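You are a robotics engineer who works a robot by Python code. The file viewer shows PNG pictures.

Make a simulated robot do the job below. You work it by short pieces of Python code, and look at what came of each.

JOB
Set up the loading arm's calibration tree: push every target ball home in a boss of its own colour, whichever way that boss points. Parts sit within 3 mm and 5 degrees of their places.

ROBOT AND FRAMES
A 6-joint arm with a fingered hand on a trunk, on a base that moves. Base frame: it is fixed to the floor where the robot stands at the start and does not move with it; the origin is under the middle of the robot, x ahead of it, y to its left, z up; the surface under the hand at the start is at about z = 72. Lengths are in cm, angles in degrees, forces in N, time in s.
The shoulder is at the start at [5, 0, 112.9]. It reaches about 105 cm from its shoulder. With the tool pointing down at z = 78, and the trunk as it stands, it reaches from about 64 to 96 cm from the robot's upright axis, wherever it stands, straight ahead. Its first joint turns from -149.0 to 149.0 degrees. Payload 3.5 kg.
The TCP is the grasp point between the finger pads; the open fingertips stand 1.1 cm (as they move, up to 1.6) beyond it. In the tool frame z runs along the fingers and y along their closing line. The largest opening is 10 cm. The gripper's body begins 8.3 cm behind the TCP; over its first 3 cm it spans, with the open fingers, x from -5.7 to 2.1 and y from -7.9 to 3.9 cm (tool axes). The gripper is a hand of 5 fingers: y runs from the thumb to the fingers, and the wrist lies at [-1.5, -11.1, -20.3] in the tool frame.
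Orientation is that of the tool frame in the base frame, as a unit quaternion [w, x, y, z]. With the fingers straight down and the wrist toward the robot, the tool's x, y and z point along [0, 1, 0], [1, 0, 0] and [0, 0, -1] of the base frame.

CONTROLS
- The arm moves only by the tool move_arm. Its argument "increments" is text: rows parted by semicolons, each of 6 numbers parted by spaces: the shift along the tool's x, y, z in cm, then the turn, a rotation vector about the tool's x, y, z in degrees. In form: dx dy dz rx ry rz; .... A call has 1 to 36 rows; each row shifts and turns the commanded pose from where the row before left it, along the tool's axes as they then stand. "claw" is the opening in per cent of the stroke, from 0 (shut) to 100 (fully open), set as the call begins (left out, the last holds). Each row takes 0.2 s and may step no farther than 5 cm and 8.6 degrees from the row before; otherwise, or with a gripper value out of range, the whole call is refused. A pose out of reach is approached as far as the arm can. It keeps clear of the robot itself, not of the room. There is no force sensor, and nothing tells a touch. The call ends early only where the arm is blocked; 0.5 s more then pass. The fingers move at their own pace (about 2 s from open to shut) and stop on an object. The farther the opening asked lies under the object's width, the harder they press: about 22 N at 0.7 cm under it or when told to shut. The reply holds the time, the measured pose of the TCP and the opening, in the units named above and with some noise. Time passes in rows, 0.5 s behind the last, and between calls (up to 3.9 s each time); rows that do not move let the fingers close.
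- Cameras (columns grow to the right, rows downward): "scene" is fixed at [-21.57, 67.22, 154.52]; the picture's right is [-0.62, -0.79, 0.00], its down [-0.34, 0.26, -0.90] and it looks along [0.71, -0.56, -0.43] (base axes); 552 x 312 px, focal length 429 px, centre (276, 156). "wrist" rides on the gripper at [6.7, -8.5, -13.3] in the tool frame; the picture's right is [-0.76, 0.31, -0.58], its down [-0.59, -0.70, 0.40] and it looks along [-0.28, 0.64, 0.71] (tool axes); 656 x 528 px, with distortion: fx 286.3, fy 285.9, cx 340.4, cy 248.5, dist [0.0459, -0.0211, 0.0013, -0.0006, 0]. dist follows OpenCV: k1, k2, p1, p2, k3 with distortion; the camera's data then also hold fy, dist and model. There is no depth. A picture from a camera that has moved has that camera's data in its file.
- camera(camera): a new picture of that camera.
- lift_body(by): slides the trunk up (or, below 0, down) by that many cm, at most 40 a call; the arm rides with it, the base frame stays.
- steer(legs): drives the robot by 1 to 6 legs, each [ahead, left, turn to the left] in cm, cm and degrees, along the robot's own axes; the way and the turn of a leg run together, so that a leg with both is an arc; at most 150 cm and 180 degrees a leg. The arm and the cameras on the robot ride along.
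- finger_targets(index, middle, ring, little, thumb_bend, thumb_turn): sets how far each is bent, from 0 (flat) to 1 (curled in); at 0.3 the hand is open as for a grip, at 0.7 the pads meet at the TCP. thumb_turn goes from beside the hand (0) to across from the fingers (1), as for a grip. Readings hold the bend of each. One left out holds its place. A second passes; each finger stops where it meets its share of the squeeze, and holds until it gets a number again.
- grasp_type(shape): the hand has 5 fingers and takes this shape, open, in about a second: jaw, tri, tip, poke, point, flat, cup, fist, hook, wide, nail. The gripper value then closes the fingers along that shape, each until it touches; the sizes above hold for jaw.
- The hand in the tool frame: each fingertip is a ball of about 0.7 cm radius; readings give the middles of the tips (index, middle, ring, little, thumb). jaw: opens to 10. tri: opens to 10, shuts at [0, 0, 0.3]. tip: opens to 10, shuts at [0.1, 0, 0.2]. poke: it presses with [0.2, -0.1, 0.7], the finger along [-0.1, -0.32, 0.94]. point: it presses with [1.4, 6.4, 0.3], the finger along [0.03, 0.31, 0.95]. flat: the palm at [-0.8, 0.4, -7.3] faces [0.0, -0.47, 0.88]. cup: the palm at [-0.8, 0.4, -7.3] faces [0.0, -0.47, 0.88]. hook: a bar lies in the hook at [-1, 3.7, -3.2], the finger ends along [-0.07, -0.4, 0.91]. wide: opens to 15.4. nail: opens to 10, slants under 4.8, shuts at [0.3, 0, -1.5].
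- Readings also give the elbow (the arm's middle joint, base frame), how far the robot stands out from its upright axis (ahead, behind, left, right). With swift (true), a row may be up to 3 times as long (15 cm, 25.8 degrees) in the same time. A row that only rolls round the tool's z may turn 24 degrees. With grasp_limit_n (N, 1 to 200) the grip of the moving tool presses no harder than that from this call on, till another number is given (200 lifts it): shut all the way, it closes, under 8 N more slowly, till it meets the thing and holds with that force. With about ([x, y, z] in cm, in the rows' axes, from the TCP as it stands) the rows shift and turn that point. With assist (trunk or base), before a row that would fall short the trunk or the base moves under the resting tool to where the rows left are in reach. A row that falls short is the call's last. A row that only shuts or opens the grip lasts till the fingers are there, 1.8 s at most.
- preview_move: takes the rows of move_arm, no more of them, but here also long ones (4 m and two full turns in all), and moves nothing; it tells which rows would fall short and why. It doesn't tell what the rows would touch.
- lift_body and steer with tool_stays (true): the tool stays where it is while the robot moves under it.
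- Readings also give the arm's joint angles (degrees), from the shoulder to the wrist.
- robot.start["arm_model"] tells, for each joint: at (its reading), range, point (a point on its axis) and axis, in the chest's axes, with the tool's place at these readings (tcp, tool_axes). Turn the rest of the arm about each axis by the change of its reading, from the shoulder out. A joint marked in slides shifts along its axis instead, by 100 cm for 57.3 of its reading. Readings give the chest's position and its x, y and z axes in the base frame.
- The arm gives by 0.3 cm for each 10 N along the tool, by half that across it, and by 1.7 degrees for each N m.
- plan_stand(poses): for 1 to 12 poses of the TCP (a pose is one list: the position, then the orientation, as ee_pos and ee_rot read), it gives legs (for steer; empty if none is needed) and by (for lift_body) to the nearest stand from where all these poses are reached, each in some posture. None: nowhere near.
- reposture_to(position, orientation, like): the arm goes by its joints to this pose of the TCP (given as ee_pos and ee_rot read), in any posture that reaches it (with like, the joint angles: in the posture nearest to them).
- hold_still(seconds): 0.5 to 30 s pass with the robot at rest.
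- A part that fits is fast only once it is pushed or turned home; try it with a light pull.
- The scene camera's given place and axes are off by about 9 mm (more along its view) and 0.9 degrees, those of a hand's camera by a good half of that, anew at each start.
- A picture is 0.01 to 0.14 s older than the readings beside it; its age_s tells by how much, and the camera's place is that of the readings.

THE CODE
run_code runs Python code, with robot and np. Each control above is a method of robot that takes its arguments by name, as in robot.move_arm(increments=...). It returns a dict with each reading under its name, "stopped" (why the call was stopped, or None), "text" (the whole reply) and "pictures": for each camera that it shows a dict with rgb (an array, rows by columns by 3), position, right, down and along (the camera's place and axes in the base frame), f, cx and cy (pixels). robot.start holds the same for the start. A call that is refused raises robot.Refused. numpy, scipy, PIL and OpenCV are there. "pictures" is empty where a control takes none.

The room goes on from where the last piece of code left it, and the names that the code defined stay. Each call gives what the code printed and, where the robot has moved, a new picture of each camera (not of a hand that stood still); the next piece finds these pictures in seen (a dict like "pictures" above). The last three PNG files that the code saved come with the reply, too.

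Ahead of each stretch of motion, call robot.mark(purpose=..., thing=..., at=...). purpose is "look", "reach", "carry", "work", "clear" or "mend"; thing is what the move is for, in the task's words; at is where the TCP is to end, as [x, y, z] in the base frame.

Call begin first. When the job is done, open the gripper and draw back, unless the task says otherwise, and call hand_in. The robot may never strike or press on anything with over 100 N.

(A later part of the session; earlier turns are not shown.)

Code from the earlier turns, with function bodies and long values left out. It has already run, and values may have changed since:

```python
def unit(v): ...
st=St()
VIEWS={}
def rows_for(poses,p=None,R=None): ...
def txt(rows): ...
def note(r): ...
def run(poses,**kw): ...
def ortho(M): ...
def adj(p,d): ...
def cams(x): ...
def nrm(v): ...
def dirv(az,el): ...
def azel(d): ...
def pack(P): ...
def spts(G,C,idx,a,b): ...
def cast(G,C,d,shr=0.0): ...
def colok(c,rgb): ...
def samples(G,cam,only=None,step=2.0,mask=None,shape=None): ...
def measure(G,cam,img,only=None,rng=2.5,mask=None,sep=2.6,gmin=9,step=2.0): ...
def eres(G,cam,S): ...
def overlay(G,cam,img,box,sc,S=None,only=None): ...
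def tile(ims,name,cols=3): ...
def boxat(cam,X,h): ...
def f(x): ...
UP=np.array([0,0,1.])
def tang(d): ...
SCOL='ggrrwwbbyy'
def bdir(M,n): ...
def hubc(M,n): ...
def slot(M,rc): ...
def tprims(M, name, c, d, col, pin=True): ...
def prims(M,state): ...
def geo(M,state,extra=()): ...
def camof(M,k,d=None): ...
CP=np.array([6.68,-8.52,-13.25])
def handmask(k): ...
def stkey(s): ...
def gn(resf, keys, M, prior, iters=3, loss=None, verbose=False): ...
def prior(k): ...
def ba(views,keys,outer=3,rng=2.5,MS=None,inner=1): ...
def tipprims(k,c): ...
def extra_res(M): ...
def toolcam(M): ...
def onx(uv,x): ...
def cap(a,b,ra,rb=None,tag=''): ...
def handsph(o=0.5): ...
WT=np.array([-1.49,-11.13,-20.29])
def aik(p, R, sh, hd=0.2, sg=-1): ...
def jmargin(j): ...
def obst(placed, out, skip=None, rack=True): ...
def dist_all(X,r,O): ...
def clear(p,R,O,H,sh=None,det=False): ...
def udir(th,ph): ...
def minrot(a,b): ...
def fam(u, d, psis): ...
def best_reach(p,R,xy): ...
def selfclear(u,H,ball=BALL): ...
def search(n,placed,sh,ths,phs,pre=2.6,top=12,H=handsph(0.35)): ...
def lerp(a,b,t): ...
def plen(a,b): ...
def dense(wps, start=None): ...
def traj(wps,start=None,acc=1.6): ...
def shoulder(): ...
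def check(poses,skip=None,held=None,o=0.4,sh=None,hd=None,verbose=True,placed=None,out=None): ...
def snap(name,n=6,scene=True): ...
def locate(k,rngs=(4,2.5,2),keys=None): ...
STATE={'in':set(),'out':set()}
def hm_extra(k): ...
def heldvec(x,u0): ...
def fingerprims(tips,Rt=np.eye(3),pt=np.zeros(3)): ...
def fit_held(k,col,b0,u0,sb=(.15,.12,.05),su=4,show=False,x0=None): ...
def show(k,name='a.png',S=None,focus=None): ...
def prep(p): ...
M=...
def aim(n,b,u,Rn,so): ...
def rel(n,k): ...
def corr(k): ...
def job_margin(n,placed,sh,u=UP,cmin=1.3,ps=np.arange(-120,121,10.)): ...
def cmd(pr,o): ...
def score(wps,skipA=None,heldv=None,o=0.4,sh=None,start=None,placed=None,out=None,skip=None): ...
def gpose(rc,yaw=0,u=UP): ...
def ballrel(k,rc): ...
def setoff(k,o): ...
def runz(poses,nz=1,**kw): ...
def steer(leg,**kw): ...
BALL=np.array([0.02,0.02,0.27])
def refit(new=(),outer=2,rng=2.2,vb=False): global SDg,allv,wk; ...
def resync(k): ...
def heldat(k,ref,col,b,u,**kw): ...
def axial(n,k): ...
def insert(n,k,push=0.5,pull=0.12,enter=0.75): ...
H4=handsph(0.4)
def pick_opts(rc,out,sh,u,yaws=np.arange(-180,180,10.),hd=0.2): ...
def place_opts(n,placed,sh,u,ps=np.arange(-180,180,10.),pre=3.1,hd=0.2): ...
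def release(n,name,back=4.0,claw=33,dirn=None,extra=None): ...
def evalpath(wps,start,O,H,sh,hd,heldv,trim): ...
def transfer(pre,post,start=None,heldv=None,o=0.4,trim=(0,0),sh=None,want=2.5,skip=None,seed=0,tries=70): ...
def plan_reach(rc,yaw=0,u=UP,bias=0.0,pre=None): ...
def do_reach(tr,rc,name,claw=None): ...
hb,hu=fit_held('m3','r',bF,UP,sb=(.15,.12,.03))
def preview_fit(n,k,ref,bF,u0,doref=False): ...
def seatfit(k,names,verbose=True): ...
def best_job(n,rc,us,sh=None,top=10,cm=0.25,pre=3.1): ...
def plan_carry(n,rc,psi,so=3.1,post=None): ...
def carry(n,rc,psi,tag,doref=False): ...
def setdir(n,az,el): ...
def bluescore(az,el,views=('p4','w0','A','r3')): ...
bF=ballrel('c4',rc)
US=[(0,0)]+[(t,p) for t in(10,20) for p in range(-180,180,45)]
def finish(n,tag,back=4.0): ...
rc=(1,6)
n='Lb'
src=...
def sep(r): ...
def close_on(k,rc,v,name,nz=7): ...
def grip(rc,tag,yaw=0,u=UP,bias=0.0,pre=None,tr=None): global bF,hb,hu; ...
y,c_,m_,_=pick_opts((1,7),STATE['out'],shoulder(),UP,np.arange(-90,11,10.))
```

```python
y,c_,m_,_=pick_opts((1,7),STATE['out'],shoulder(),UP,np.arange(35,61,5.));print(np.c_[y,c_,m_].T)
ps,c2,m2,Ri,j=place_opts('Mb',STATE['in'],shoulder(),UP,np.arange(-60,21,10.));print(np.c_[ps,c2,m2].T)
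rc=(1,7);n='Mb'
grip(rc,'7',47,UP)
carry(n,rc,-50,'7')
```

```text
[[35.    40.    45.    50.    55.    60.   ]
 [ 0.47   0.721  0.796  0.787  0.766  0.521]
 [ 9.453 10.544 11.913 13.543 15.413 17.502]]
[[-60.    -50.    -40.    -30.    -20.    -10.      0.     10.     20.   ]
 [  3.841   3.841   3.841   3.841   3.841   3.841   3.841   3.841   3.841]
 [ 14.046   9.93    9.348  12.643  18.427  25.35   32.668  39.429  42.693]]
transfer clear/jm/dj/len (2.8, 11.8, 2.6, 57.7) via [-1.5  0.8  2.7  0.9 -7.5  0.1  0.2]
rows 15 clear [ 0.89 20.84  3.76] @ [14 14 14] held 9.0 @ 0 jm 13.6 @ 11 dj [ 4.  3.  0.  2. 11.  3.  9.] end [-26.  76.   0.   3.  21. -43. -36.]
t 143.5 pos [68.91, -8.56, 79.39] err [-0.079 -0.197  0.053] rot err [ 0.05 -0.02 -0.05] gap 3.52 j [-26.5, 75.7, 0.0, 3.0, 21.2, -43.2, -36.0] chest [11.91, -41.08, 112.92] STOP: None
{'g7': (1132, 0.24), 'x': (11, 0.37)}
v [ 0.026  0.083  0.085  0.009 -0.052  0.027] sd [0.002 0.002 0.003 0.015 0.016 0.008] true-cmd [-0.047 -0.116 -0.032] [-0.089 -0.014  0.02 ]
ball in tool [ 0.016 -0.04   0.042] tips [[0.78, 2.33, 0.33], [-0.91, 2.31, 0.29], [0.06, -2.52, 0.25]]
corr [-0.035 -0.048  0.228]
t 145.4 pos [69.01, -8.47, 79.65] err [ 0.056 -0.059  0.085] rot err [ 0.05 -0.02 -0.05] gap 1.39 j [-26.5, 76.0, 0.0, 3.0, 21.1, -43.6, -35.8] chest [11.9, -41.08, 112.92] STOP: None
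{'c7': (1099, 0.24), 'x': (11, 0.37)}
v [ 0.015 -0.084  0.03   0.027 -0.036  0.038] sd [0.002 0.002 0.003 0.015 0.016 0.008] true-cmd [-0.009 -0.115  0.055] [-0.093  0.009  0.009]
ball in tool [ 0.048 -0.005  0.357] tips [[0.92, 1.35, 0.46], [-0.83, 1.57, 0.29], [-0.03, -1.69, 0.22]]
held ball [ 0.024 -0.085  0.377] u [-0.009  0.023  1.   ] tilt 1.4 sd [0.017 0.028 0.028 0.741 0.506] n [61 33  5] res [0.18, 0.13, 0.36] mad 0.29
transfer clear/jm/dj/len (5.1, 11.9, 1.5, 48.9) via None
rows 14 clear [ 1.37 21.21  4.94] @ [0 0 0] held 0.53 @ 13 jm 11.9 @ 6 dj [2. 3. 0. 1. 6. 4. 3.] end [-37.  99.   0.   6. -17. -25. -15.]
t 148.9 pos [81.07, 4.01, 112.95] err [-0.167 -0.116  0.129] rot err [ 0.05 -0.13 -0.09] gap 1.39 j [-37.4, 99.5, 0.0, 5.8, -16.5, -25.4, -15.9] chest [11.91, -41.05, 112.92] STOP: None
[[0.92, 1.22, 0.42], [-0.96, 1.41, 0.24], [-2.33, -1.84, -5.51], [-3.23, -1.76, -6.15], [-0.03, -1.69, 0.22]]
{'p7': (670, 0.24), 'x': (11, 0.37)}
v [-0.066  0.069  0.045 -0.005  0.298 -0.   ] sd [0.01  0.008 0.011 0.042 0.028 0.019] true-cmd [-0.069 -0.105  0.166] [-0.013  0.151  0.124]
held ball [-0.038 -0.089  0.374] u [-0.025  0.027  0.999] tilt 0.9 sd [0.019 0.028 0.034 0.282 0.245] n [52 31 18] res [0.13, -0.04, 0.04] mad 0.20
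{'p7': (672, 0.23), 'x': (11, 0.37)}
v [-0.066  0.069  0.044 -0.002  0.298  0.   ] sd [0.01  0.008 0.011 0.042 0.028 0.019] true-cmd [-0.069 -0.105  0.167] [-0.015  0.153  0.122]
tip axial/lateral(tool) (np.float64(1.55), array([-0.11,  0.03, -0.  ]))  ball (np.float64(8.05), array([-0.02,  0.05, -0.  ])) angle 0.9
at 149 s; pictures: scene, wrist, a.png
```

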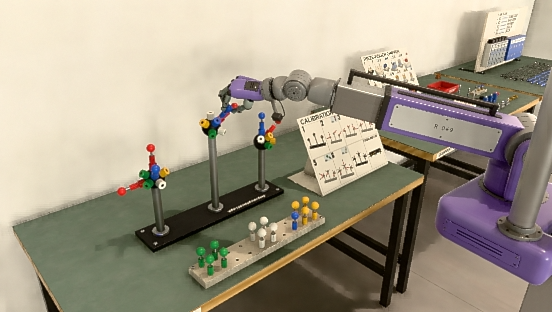

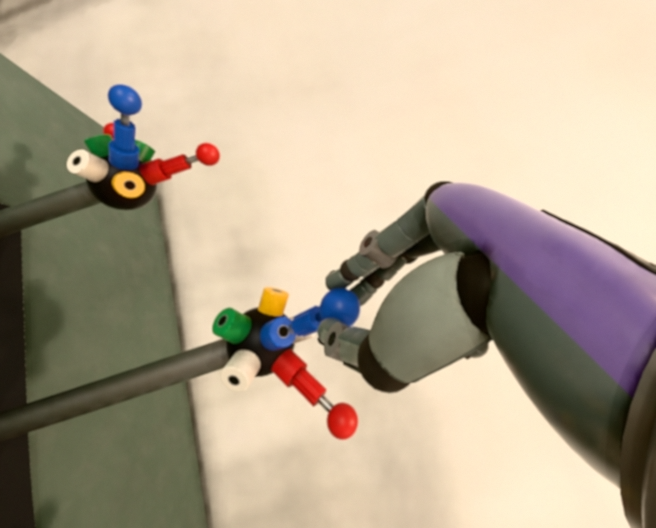

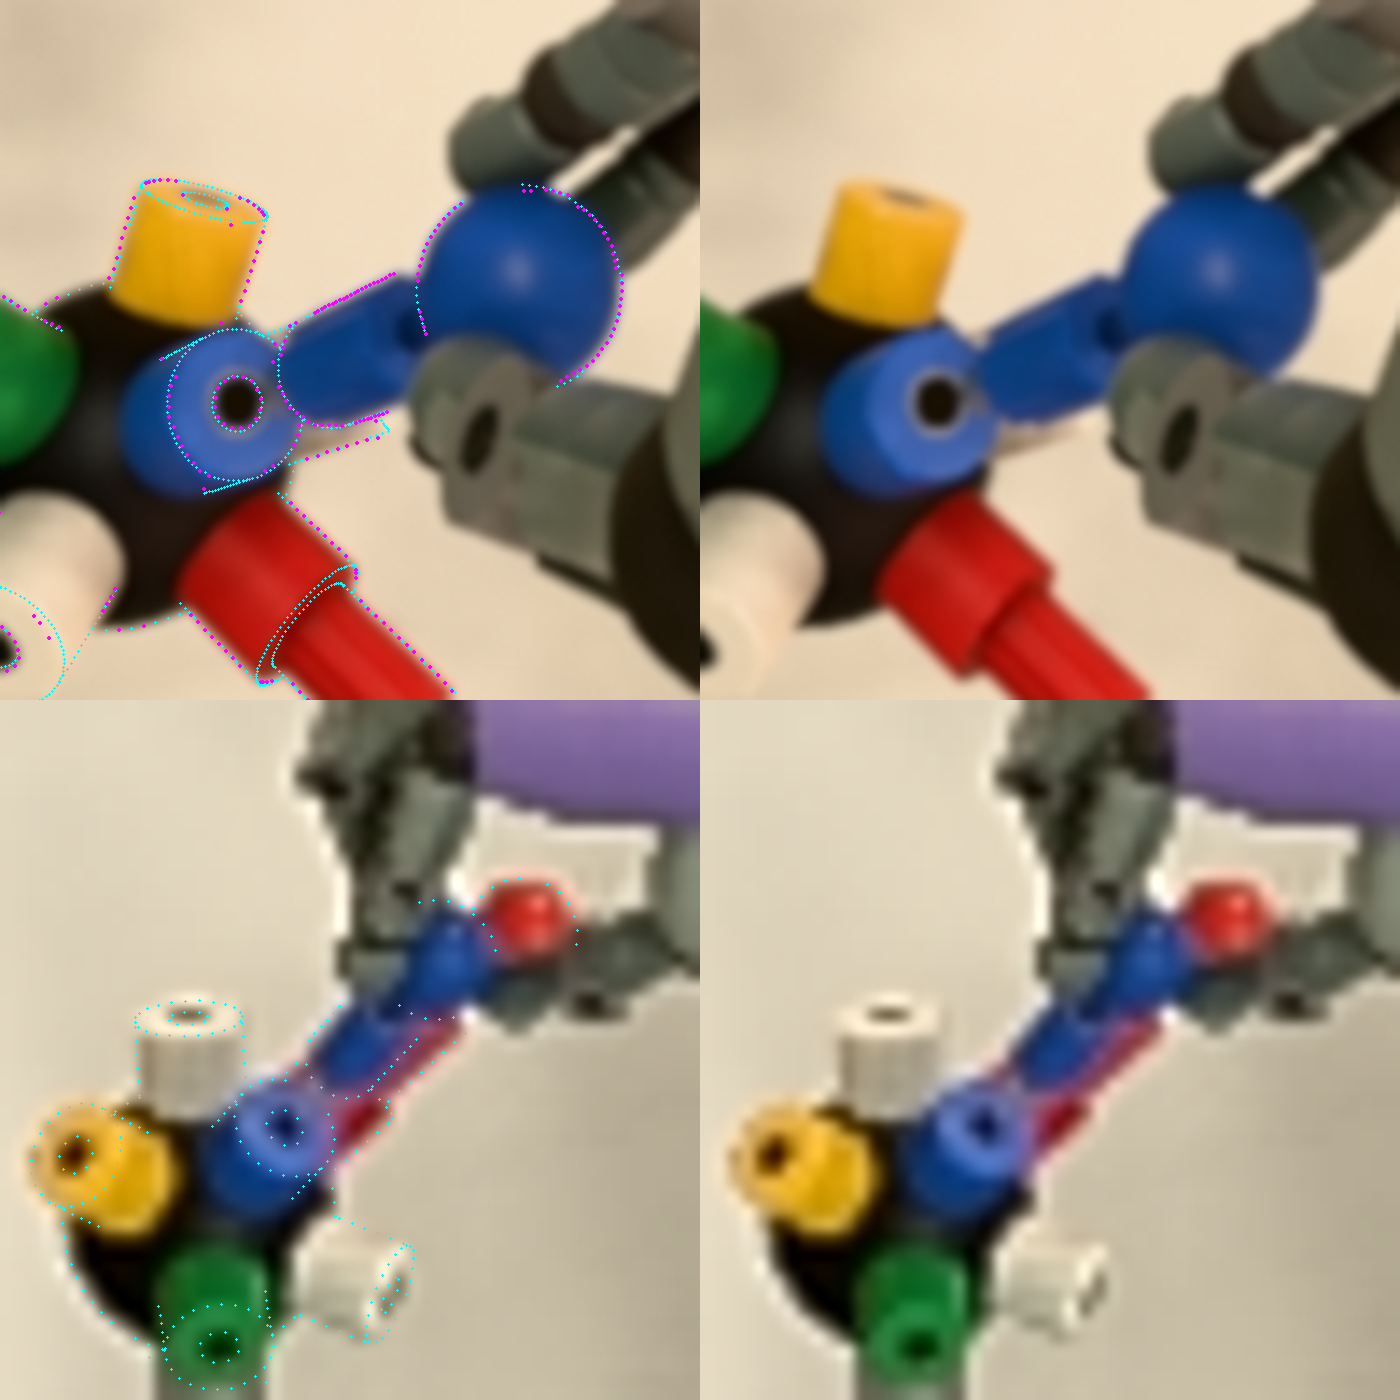

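```python
finish(n,'7')
refit(['p6','p7','r4','g7'],vb=True)
n='Rb1';rc=(0,7);d=bdir(M,n);print(d)
sh2=shoulder()+[6.5,0,0]
for u_ in[(50,-30),(55,-30),(55,-20),(55,-10),(60,-20)]:
    u=udir(*u_);y,c_,m_,Rp=pick_opts(rc,STATE['out'],shoulder(),u,np.arange(-30,21,10.));print(u_,'self',selfclear(u,H4).round(1),'pick',np.c_[y,c_,m_].round(1).tolist())
    ps=np.arange(20,41,5.);R=fam(u,-d,ps);p=hubc(M,n)+d*9.78-R@BALL;O=obst(STATE['in'],STATE['out'],None)
    print(np.c_[ps,clear(p,R,O,H4,sh2,True)[:,:2],clear(p+d*2.8,R,O,H4,sh2,True)[:,:2],jmargin(aik(p,R,sh2)),jmargin(aik(p+d*2.8,R,sh2))].round(1))
u=udir(55,-20);R=fam(u,-d,np.array([30.]))[0];p=hubc(M,n)+d*9.78-R@BALL;print(R,p,p+R@WT,p+R@CP)
X=p+H4[:,:3]@R.T;W=p+R@WT;uu=unit(sh2-W)
for s_,r_ in zip([5,10,15,21,28,36],[6,8,9,10,11,11]): print(s_,W+uu*s_,dist_all((W+uu*s_)[None],np.array([r_]),O)[1])
```

```text
t 150.6 pos [82.73, 4.01, 111.3] err [-0.153 -0.214  0.048] rot err [-0.38 -0.24  0.06] gap 1.39 j [-36.2, 97.6, 0.0, 6.4, -13.4, -22.8, -18.4] chest [11.92, -41.04, 112.92] STOP: None
{'ip7': (689, 0.25), 'x': (11, 0.37)}
v [-0.055  0.165  0.06   0.075  0.208  0.002] sd [0.008 0.006 0.01  0.039 0.026 0.018] true-cmd [-0.009 -0.124  0.118] [ 0.2  -0.22  0.1 ]
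held ball [-0.062 -0.058  0.419] u [-0.011  0.012  1.   ] tilt 1.2 sd [0.031 0.041 0.057 0.787 0.54 ] n [51 25  4] res [0.07, -0.03, 0.02] mad 0.15
tip axial/lateral(tool) (np.float64(-0.85), array([ 0.03, -0.04,  0.  ]))  ball (np.float64(5.65), array([-0.04,  0.02, -0.  ])) angle 0.8
give -0.06 standoff 0.62 lat 0.05
t 152.4 pos [83.13, 4.02, 110.78] err [-0.08  -0.23  -0.172] rot err [-0.38 -0.24  0.06] gap 1.38 j [-36.0, 97.2, 0.0, 6.6, -13.1, -22.4, -18.6] chest [11.93, -40.99, 112.83] STOP: None
{'hp7': (680, 0.26), 'x': (11, 0.37)}
v [-0.075  0.238  0.042  0.066  0.215  0.006] sd [0.008 0.006 0.009 0.039 0.025 0.018] true-cmd [ 0.094 -0.098 -0.042] [ 0.211 -0.22   0.105]
held ball [-0.064 -0.039  0.46 ] u [-0.026  0.026  0.999] tilt 0.1 sd [0.032 0.042 0.059 0.401 0.31 ] n [49 16  6] res [0.07, 0.04, 0.25] mad 0.18
SEAT standoff -0.05 lat 0.02 tips [[0.92, 1.22, 0.42], [-0.96, 1.41, 0.24], [-2.33, -1.84, -5.51], [-3.23, -1.76, -6.15], [-0.03, -1.69, 0.22]]
OK
rows 3 clear [ 6.3  35.92 33.07] @ [0 0 0] held 9.0 @ 0 jm 13.9 @ 0 dj [1. 1. 0. 0. 1. 1. 1.] end [-38. 100.   0.   6. -15. -26. -17.]
t 154.7 pos [80.16, 3.93, 113.84] err [-0.18  -0.105  0.111] rot err [-0.34 -0.26  0.16] gap 3.25 j [-37.6, 100.4, 0.0, 5.4, -15.1, -25.9, -16.7] chest [11.8, -41.06, 112.87] STOP: None
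[[0.9, 2.41, 0.44], [-0.85, 2.48, 0.4], [-2.43, -1.68, -4.07], [-3.27, -1.54, -4.95], [0.04, -2.47, 0.31]]
{'r7': (691, 0.25), 'x': (11, 0.37)}
v [-0.111  0.065  0.094  0.082  0.256 -0.091] sd [0.009 0.008 0.011 0.035 0.027 0.017] true-cmd [-0.023 -0.124  0.136] [ 0.19  -0.166  0.086]
seat Mb axial -0.05 lateral 0.02 sd 0.09 n 75
seat Mb axial 0.10 lateral 0.02 sd 0.20 n 21
{'s0': (701, 0.24), 'w0': (399, 0.23), 'A': (755, 0.19), 'B': (747, 0.22), 'C': (577, 0.17), 'D': (1143, 0.17), 'E': (1083, 0.16), 'G': (749, 0.19), 'H': (660, 0.27), 'm2': (635, 0.22), 'p2': (617, 0.32), 'm3': (934, 0.21), 'r3': (996, 0.23), 'g3': (1064, 0.17), 'p4': (769, 0.23), 'p6': (504, 0.25), 'p7': (678, 0.21), 'r4': (861, 0.21), 'g7': (1134, 0.19), 'x': (11, 0.38)}
he [ 0.374 -0.065 -0.189 -0.324  0.251 -0.095] [0.035 0.046 0.039] hubs [89.283 25.565 92.985] [ 90.876   4.633 103.985] [ 92.441 -16.26   92.954] rack [65.914  2.766 79.254  4.262  4.4    4.6  ] dim [3.053 4.797 1.182 0.428 1.297 2.576]
Lb [15.7 42.4] [0.1 0.1]; Lg0 [86.2 38.1] [0.1 0.1]; Lg1 [51.   0.2] [0.1 0.1]; Lr0 [152.8  89.6] [0.  0.1]; Lr1 [100.7 -11.8] [0.1 0.1]; Lw [-4.2 -4. ] [0.1 0.1]; Ly [-49.3  35.5] [0.1 0.1]; Mb [-4.4 42.5] [0.1 0.1]; Mg [ 25.7 -14.6] [0.1 0.1]; Mr [-79.3  35.1] [0. 0.]; Mw0 [-175.4   89.7] [0.1 0.1]; Mw1 [-34.2 -14.5] [0.1 0.1]; My [70.8 35.4] [0.1 0.1]; Rb0 [-104.8   89.7] [0.1 0.1]; Rb1 [-109.5  -12.3] [1.1 0.3]; Rg [-4.7 -4.4] [0.2 0.1]; Rr [-94.6  37.8] [0.1 0.1]; Rw [40.1 36.1] [0.1 0.1]; Ry0 [-24.9  42.4] [0.1 0.1]; Ry1 [-59.6   0.7] [0.1 0.2]; 
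[ 0.325 -0.921 -0.213]
(50, -30) self 0.9 pick [[-30.0, 1.9, 13.6], [-20.0, 2.2, 22.2], [-10.0, 2.5, 25.8], [0.0, 2.6, 15.2], [10.0, 2.3, 4.9], [20.0, 2.0, -4.6]]
[[20.   2.7  0.6  5.1  1.3 24.6 21.7]
 [25.   2.6  1.5  5.   2.2 19.4 16.6]
 [30.   2.5  2.4  4.9  3.  14.1 11.4]
 [35.   2.6  3.3  4.9  2.8  8.8  6.1]
 [40.   2.6  3.   4.9  2.4  3.6  0.9]]
(55, -30) self 0.9 pick [[-30.0, 1.9, 11.6], [-20.0, 2.2, 20.2], [-10.0, 2.2, 27.2], [0.0, 2.3, 17.5], [10.0, 2.2, 6.9], [20.0, 1.9, -2.9]]
[[20.   2.2  0.9  4.8  1.5 24.8 22.1]
 [25.   2.2  1.8  4.8  2.4 19.4 16.8]
 [30.   2.2  2.8  4.7  3.3 13.9 11.3]
 [35.   2.3  3.7  4.7  3.7  8.4  5.9]
 [40.   2.4  3.7  4.7  3.   2.9  0.5]]
(55, -20) self 1.1 pick [[-30.0, 1.6, 8.5], [-20.0, 2.2, 16.6], [-10.0, 2.3, 25.3], [0.0, 2.2, 24.1], [10.0, 2.3, 13.4], [20.0, 2.0, 3.3]]
[[20.   2.8  1.2  5.4  2.  23.7 20.9]
 [25.   2.8  2.1  5.3  2.8 18.5 15.7]
 [30.   2.7  3.   5.2  3.  13.2 10.5]
 [35.   2.7  3.4  5.1  2.9  7.9  5.2]
 [40.   2.8  3.   5.1  2.3  2.6  0. ]]
(55, -10) self 1.2 pick [[-30.0, 1.5, 5.4], [-20.0, 2.1, 13.1], [-10.0, 2.4, 21.2], [0.0, 2.0, 29.9], [10.0, 1.8, 20.6], [20.0, 1.9, 10.3]]
[[20.   3.5  1.9  5.9  2.6 21.8 18.8]
 [25.   3.4  2.7  5.8  2.2 16.8 13.8]
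 [30.   3.3  2.6  5.7  2.  11.7  8.9]
 [35.   3.2  2.4  5.6  1.9  6.7  3.9]
 [40.   3.2  2.   5.5  1.3  1.6 -1.1]]
(60, -20) self 1.0 pick [[-30.0, 1.0, 6.5], [-20.0, 1.4, 14.6], [-10.0, 1.4, 23.2], [0.0, 1.4, 26.6], [10.0, 1.7, 15.7], [20.0, 2.0, 5.2]]
[[20.   2.4  1.4  5.1  2.  24.4 21.7]
 [25.   2.3  2.4  5.   2.9 18.9 16.3]
 [30.   2.4  3.3  5.   3.8 13.4 10.9]
 [35.   2.4  4.2  4.9  3.7  7.9  5.4]
 [40.   2.5  3.7  4.9  3.   2.5  0. ]]
[[ 0.303  0.722 -0.622]
 [ 0.838  0.109  0.535]
 [ 0.454 -0.683 -0.572]] [ 95.772 -25.433  91.029] [ 99.904 -38.753 109.558] [ 99.888 -27.857 107.46 ]
5 [ 94.911 -38.9   109.773] [5.627]
10 [ 89.918 -39.047 109.989] [3.645]
15 [ 84.925 -39.194 110.204] [4.614]
21 [ 78.933 -39.37  110.463] [7.619]
28 [ 71.942 -39.576 110.765] [12.384]
36 [ 63.953 -39.812 111.11 ] [19.446]
at 155 s; pictures: scene, wrist, a.png
```

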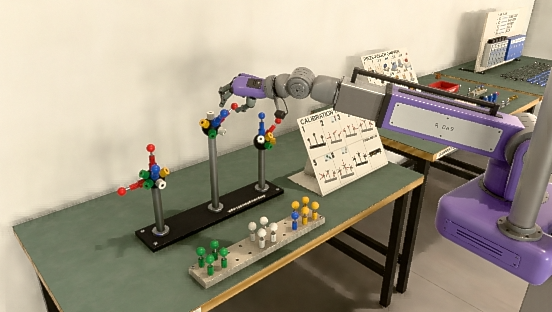

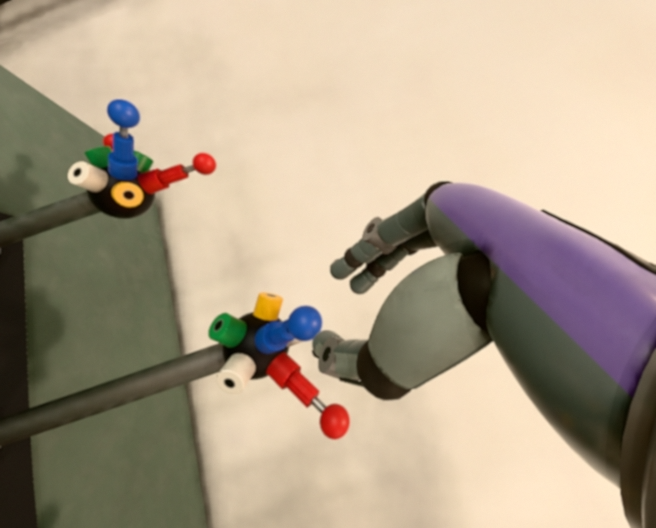

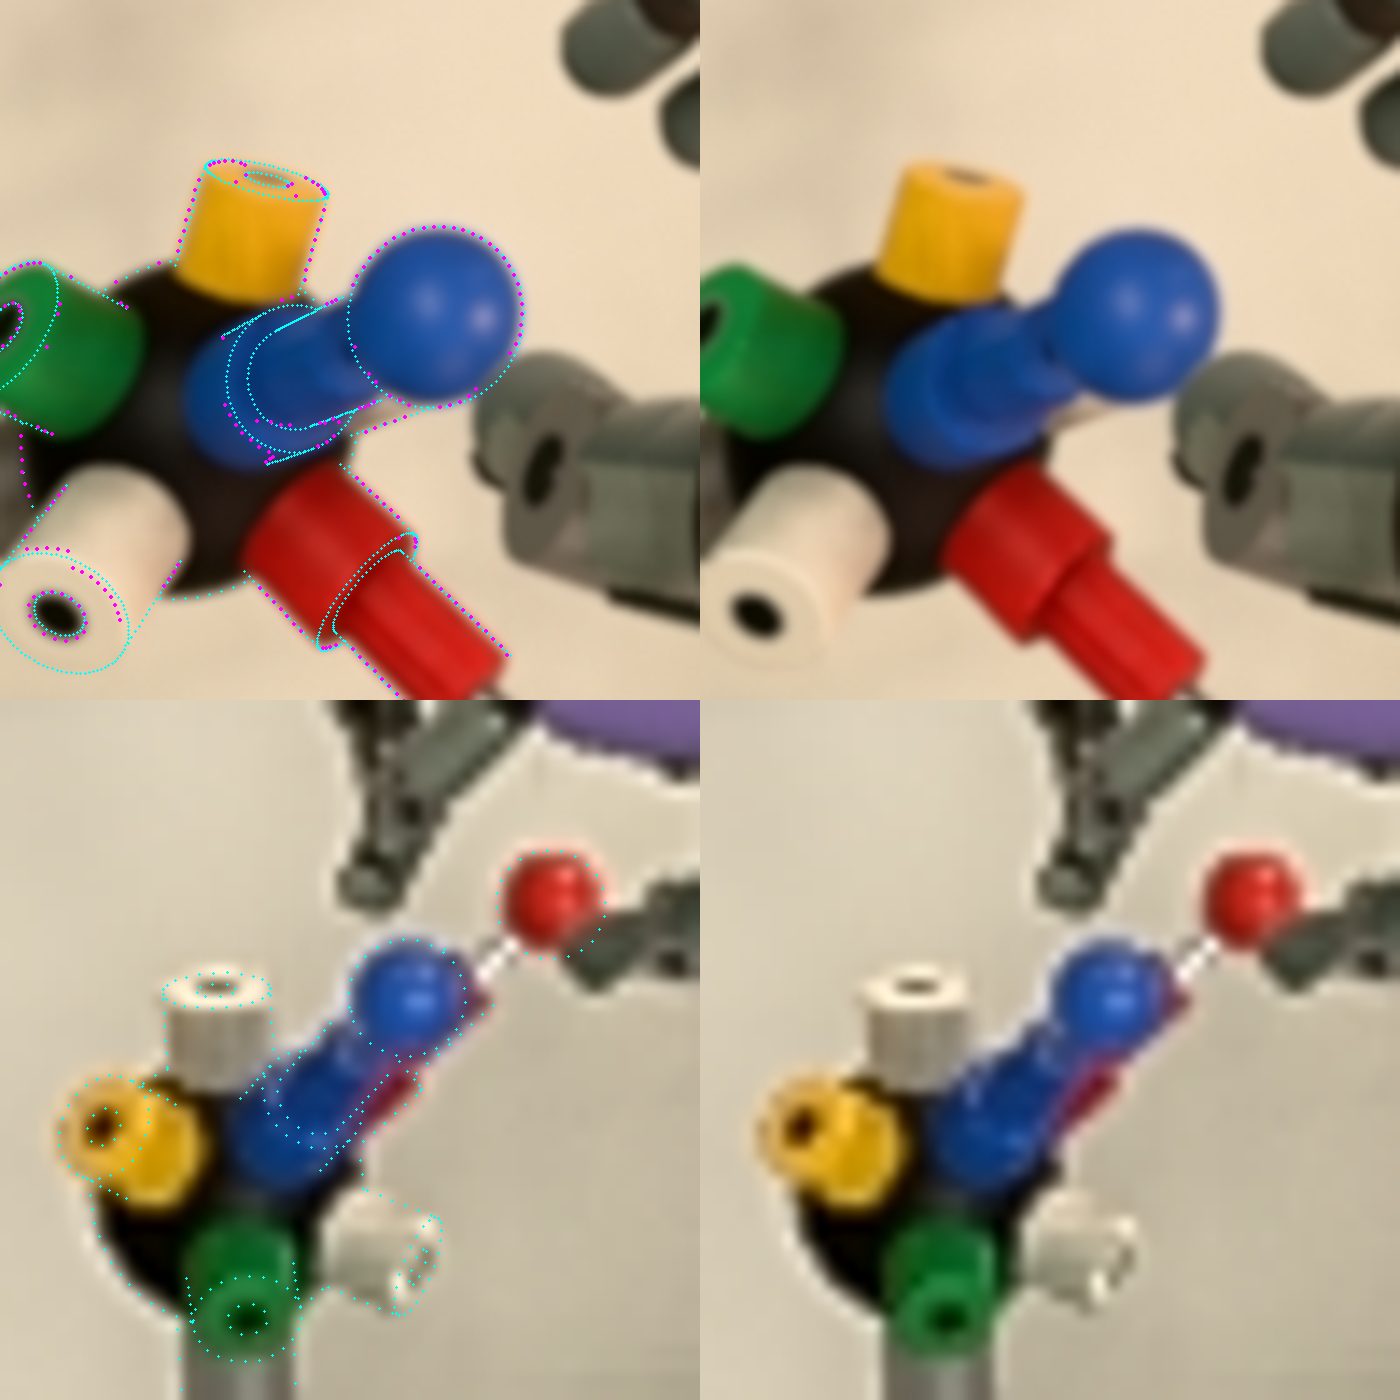

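```python
u=udir(55,-20);mv=np.array([9,0,0.]);sh2=shoulder()+mv
R1=fam(u,-d,np.array([29.]))[0];p1,R1=aim(n,BALL,u,R1,2.8);O=obst(STATE['in'],STATE['out'],None);H0=handsph(0.1)
best=None
for ax in(98,99,100,101,102,103):
  for ay in(-27,-28.5,-30):
    for bx in(0.5,1.5,2.5,3.5):
      for by in(-1,0,1):
        A1=np.array([ax,ay,105.5]);B1=p1+[bx,by,3.0];wps=[(B1,R1,3,3),(p1,R1,2,0)];D=dense(wps,(A1,R1))[::3];p=np.array([q[0] for q in D]);R=np.array([q[1] for q in D])
        Hh=np.array([(*(BALL+u*3),.85),(*(BALL+u*4.4),.85),(*(BALL+u*6.2),.4)]);X=p[:,None]+np.einsum('nij,kj->nki',R,Hh[:,:3]);O2=obst(STATE['in'],STATE['out'],n)
        ch=np.min([q.min() for q in dist_all(X,Hh[:,3],O2)]);c=clear(p,R,O,H0,sh2).min();m=jmargin(aik(p,R,sh2)).min()
        sc=min(c,ch,m/1.5)
        if best is None or sc>best[0]: best=(sc,A1,B1-p1,c,ch,m)
print(best);A1,Bo=best[1],best[2]
for t in(0,.5,1): check([(A1-mv*(1-t),R1)],held=(BALL,u),o=0.1,sh=shoulder()+mv*t)
tr=plan_reach(rc,-8,u);print(np.array([t[0] for t in tr]));print(tr[-1][1])
```

```text
(np.float64(2.9983780593470524), array([ 99. , -30. , 105.5]), array([3.5, 0. , 3. ]), np.float64(3.1865649664524867), np.float64(2.9983780593470524), np.float64(9.506295441407275))
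rows 1 clear [ 5.59  4.58 28.52] @ [0 0 0] held 5.98 @ 0 jm 9.8 @ 0 dj  end [   2.   98.    0.   17.   30. -101.   20.]
rows 1 clear [ 5.93  5.83 28.52] @ [0 0 0] held 5.47 @ 0 jm 9.8 @ 0 dj  end [   2.   98.    0.   17.   30. -101.   20.]
rows 1 clear [ 8.44  9.16 28.52] @ [0 0 0] held 6.64 @ 0 jm 9.8 @ 0 dj  end [   2.   98.    0.   17.   30. -101.   20.]
transfer clear/jm/dj/len (2.6, 16.2, 3.6, 51.2) via [-3.  -0.9  0.3  9.1 11.4 -7.5  0.2]
rows 14 clear [ 2.26 25.63  2.96] @ [ 1 13 13] held 9.0 @ 0 jm 17.6 @ 0 dj [ 3.  4.  0.  1. 10.  8. 13.] end [-55.  67.   0.   8. -73. -86.  59.]
[[ 79.739   3.791 113.182]
 [ 78.408   3.246 111.926]
 [ 76.396   2.392 109.719]
 [ 74.293   1.454 106.95 ]
 [ 72.294   0.509 103.798]
 [ 70.477  -0.401 100.409]
 [ 68.871  -1.254  96.926]
 [ 67.334  -2.087  93.432]
 [ 65.826  -2.96   89.928]
 [ 64.544  -4.025  86.508]
 [ 63.98   -5.506  83.618]
 [ 64.093  -7.004  81.569]
 [ 64.355  -7.92   80.314]
 [ 64.54   -8.555  79.446]]
[[ 0.177  0.957  0.229]
 [ 0.614  0.075 -0.785]
 [-0.769  0.28  -0.575]]
at 155 s; pictures: none, as the robot has not moved
```

```python
grip(rc,'8',-8,u,tr=tr)
c,S_=locate('c8');show('c8','b.png',S=S_,focus=c['tp']+c['tR']@(u*2))
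```

```text
t 158.6 pos [64.47, -8.73, 79.44] err [-0.07  -0.175 -0.006] rot err [-0.17 -0.1  -0.01] gap 3.25 j [-55.5, 67.2, 0.0, 7.6, -73.4, -86.2, 59.2] chest [11.77, -41.04, 112.87] STOP: None
{'g8': (615, 0.32), 'x': (11, 0.38)}
v [-0.021  0.029 -0.001 -0.02  -0.117  0.024] sd [0.003 0.004 0.003 0.009 0.018 0.01 ] true-cmd [-0.046 -0.185  0.019] [-0.235 -0.147  0.075]
ball in tool [0.101 0.01  0.245] tips [[0.9, 2.41, 0.44], [-0.85, 2.48, 0.4], [0.04, -2.47, 0.31]]
corr [-0.001  0.068 -0.051]
t 161.0 pos [64.58, -8.71, 79.25] err [ 0.041 -0.224 -0.145] rot err [-0.03 -0.1  -0.08] gap 1.72 j [-55.5, 67.2, 0.0, 7.7, -73.4, -86.2, 59.2] chest [11.77, -41.04, 112.87] STOP: None
{'c8': (681, 0.42), 'x': (11, 0.38)}
v [-0.089 -0.104 -0.141 -0.183 -0.065  0.043] sd [0.003 0.004 0.003 0.009 0.017 0.01 ] true-cmd [-0.106 -0.176 -0.024] [-0.205 -0.114  0.134]
ball in tool [-0.008  0.089  0.267] tips [[0.87, 1.54, 0.21], [-0.92, 1.36, 0.42], [-0.05, -1.73, 0.17]]
held ball [-0.018  0.059  0.273] u [ 0.773 -0.263  0.577] tilt 1.1 sd [0.016 0.02  0.026 0.722 0.53 ] n [38 52 24] res [-0.01, -0.34, 0.36] mad 0.49
{'c8': (634, 0.34), 'x': (11, 0.38)}
v [-0.108 -0.064 -0.145 -0.167 -0.096  0.057] sd [0.003 0.004 0.003 0.009 0.017 0.009] true-cmd [-0.072 -0.181  0.003] [-0.228 -0.118  0.105]
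at 161 s; pictures: scene, wrist, a.png, b.png
```

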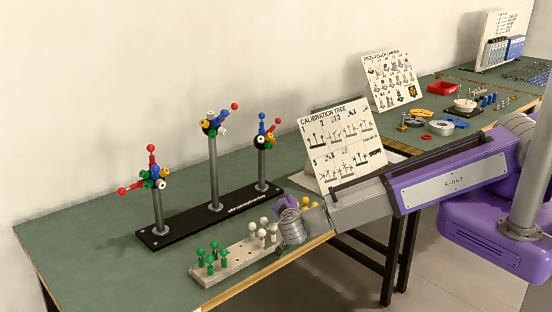

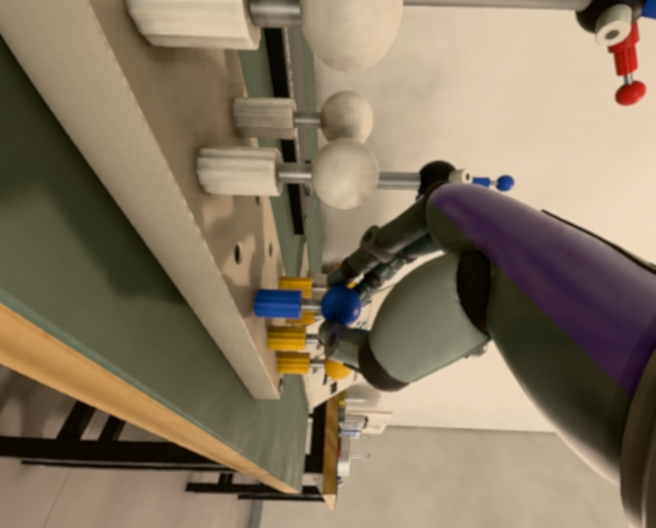

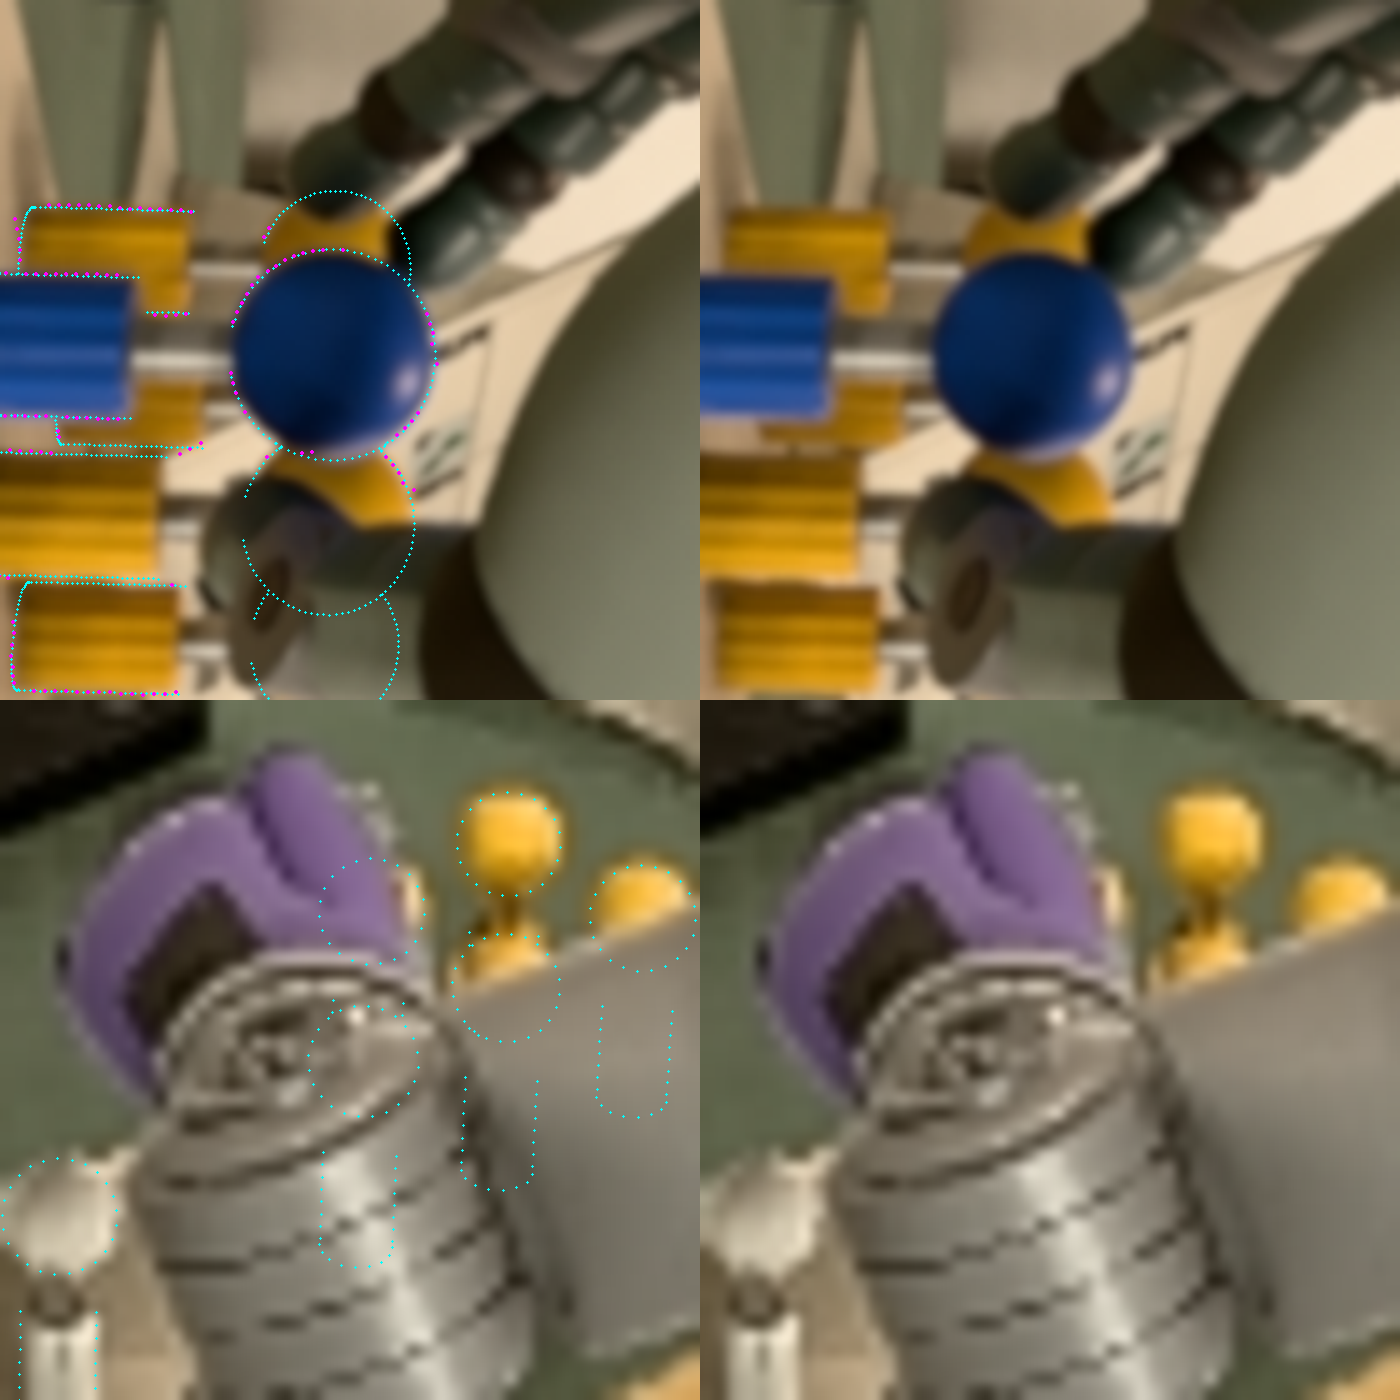

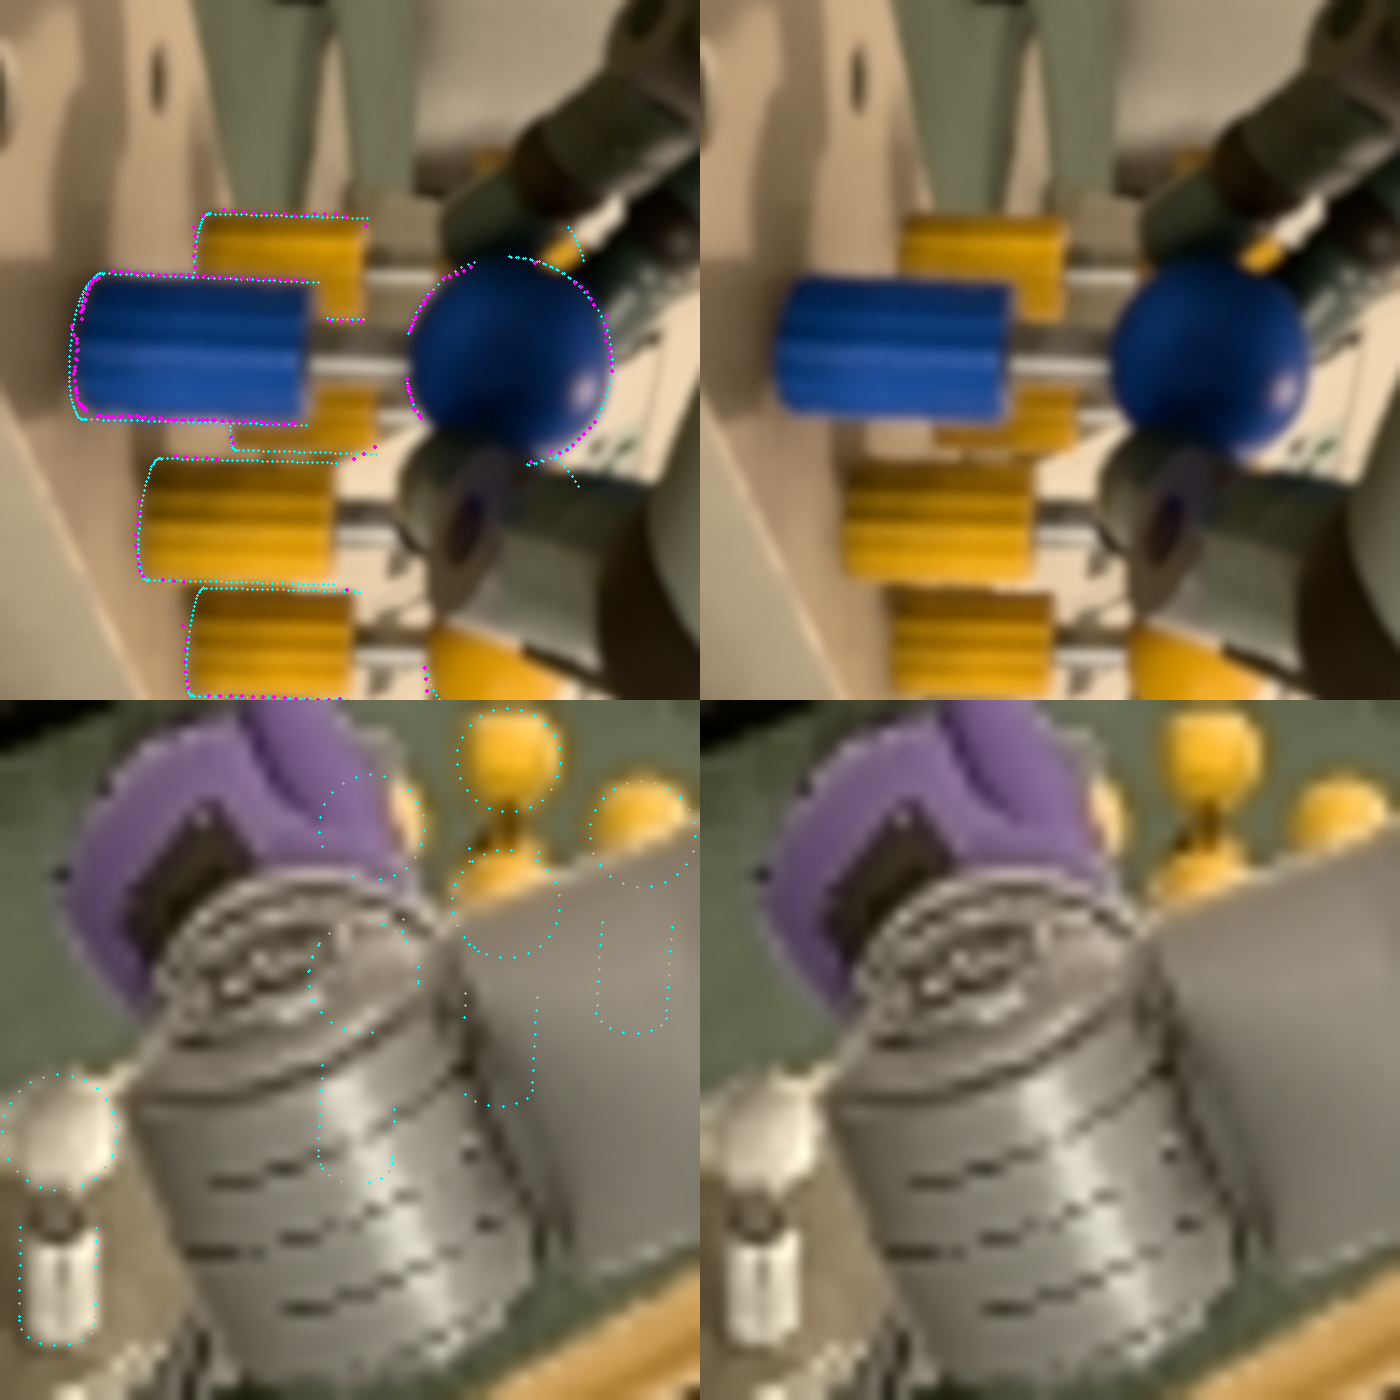

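```python
STATE['out'].add(rc);p0=st.p.copy();A0=A1-mv
tr=transfer([(p0+[0,0,2.2],st.R,1.2,0),(p0+[0.3,0,11],st.R,3.5,(3,8))],[(A0,R1,4.4,0)],heldv=(hb,hu),o=0.1,trim=(9,-10),want=3.5,tries=120)
cc=check(tr,held=(hb,hu),o=0.1);print(np.array([t[0] for t in tr]));print(robot.preview_move(increments=txt(rows_for(tr)[0]))['text'])
```

```text
transfer clear/jm/dj/len (3.9, 10.8, 1.8, 65.5) via None
rows 19 clear [3.01 4.43 3.93] @ [ 0 16  0] held 2.42 @ 0 jm 9.8 @ 18 dj [5. 4. 0. 2. 9. 3. 4.] end [   2.   98.    0.   17.   30. -101.   20.]
[[ 64.539  -8.486  80.416]
 [ 64.539  -8.486  81.601]
 [ 64.606  -8.486  83.572]
 [ 64.719  -8.486  86.864]
 [ 65.673  -9.222  90.149]
 [ 67.481 -10.747  91.93 ]
 [ 69.373 -12.363  93.117]
 [ 71.274 -13.989  94.258]
 [ 73.175 -15.614  95.4  ]
 [ 75.077 -17.24   96.541]
 [ 76.978 -18.866  97.682]
 [ 78.879 -20.491  98.824]
 [ 80.781 -22.117  99.965]
 [ 82.682 -23.743 101.107]
 [ 84.583 -25.369 102.248]
 [ 86.485 -26.994 103.39 ]
 [ 88.289 -28.537 104.473]
 [ 89.485 -29.559 105.191]
 [ 90.    -30.    105.5  ]]
every row is in reach
fingertips at the last pose, as now bent (base frame): [[91.1, -29.1, 104.8], [90.4, -30.5, 104.0], [91.1, -35.2, 109.0], [91.5, -36.4, 108.8], [88.5, -30.3, 106.6]]
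at 161 s; pictures: scene, wrist
```

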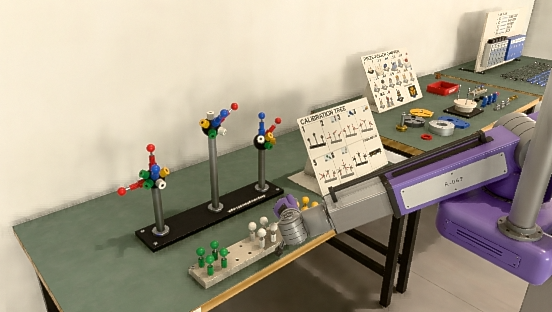

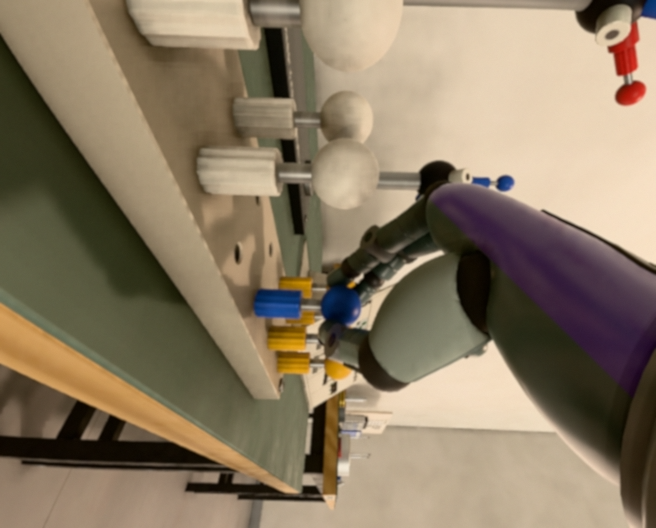

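```python
robot.mark(purpose='carry',thing='blue target ball',at=aim(n,hb,hu,R1,0)[0].tolist())
r=run(tr);print(r['fingertips']);assert r['stopped'] is None and 2.5<sep(r)<3.5
r=steer([9,0,0]);print(r['fingertips'],r['stands out'])
snap('m8',10);VIEWS['m8']['extra']=VIEWS['c8']['extra'];c,S_=locate('m8',(8,5,3,2));hb,hu=fit_held('m8','b',hb,hu,sb=(.12,.12,.04),su=3);c,S_=locate('m8');show('m8',S=S_,focus=c['tp']+c['tR']@(u*3))
```

```text
t 165.8 pos [89.97, -30.24, 105.51] err [-0.03 -0.24  0.01] rot err [ 0.   -0.17 -0.32] gap 1.54 j [1.9, 98.4, 0.0, 16.9, 30.4, -100.7, 19.7] chest [11.87, -41.12, 112.91] STOP: None
[[0.94, 1.4, 0.38], [-0.8, 1.37, 0.32], [-2.34, -1.9, -5.46], [-3.29, -1.73, -6.29], [0.1, -1.69, 0.27]]
t 167.3 pos [99.0, -30.23, 105.66] err [ 0.63 -0.37  0.16] rot err [ 0.   -0.17 -0.32] gap 1.53 j [1.9, 98.4, 0.0, 17.0, 30.4, -100.7, 19.7] chest [21.0, -41.29, 112.93] STOP: None
base [ 20.63 -41.18   0.1 ]
[[0.94, 1.4, 0.38], [-0.95, 1.38, 0.3], [-2.34, -1.9, -5.46], [-3.29, -1.73, -6.29], [0.05, -1.74, 0.26]] [86.5, 31.0, 31.0, 31.0]
{'m8': (822, 0.21), 'x': (11, 0.38)}
v [-0.02   0.094  0.072 -0.022 -0.044  0.053] sd [0.008 0.008 0.015 0.011 0.011 0.016] true-cmd [ 0.649 -0.337  0.046] [ 0.001 -0.188  0.293]
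held ball [0.024 0.075 0.287] u [ 0.746 -0.25   0.617] tilt 2.8 sd [0.02  0.027 0.035 0.771 0.557] n [55 56 25] res [0.22, -0.37, 0.09] mad 0.51
{'m8': (823, 0.21), 'x': (11, 0.38)}
v [-0.02   0.094  0.072 -0.021 -0.044  0.053] sd [0.008 0.008 0.015 0.011 0.011 0.016] true-cmd [ 0.649 -0.337  0.046] [ 0.    -0.187  0.293]
at 167 s; pictures: scene, wrist, a.png
```

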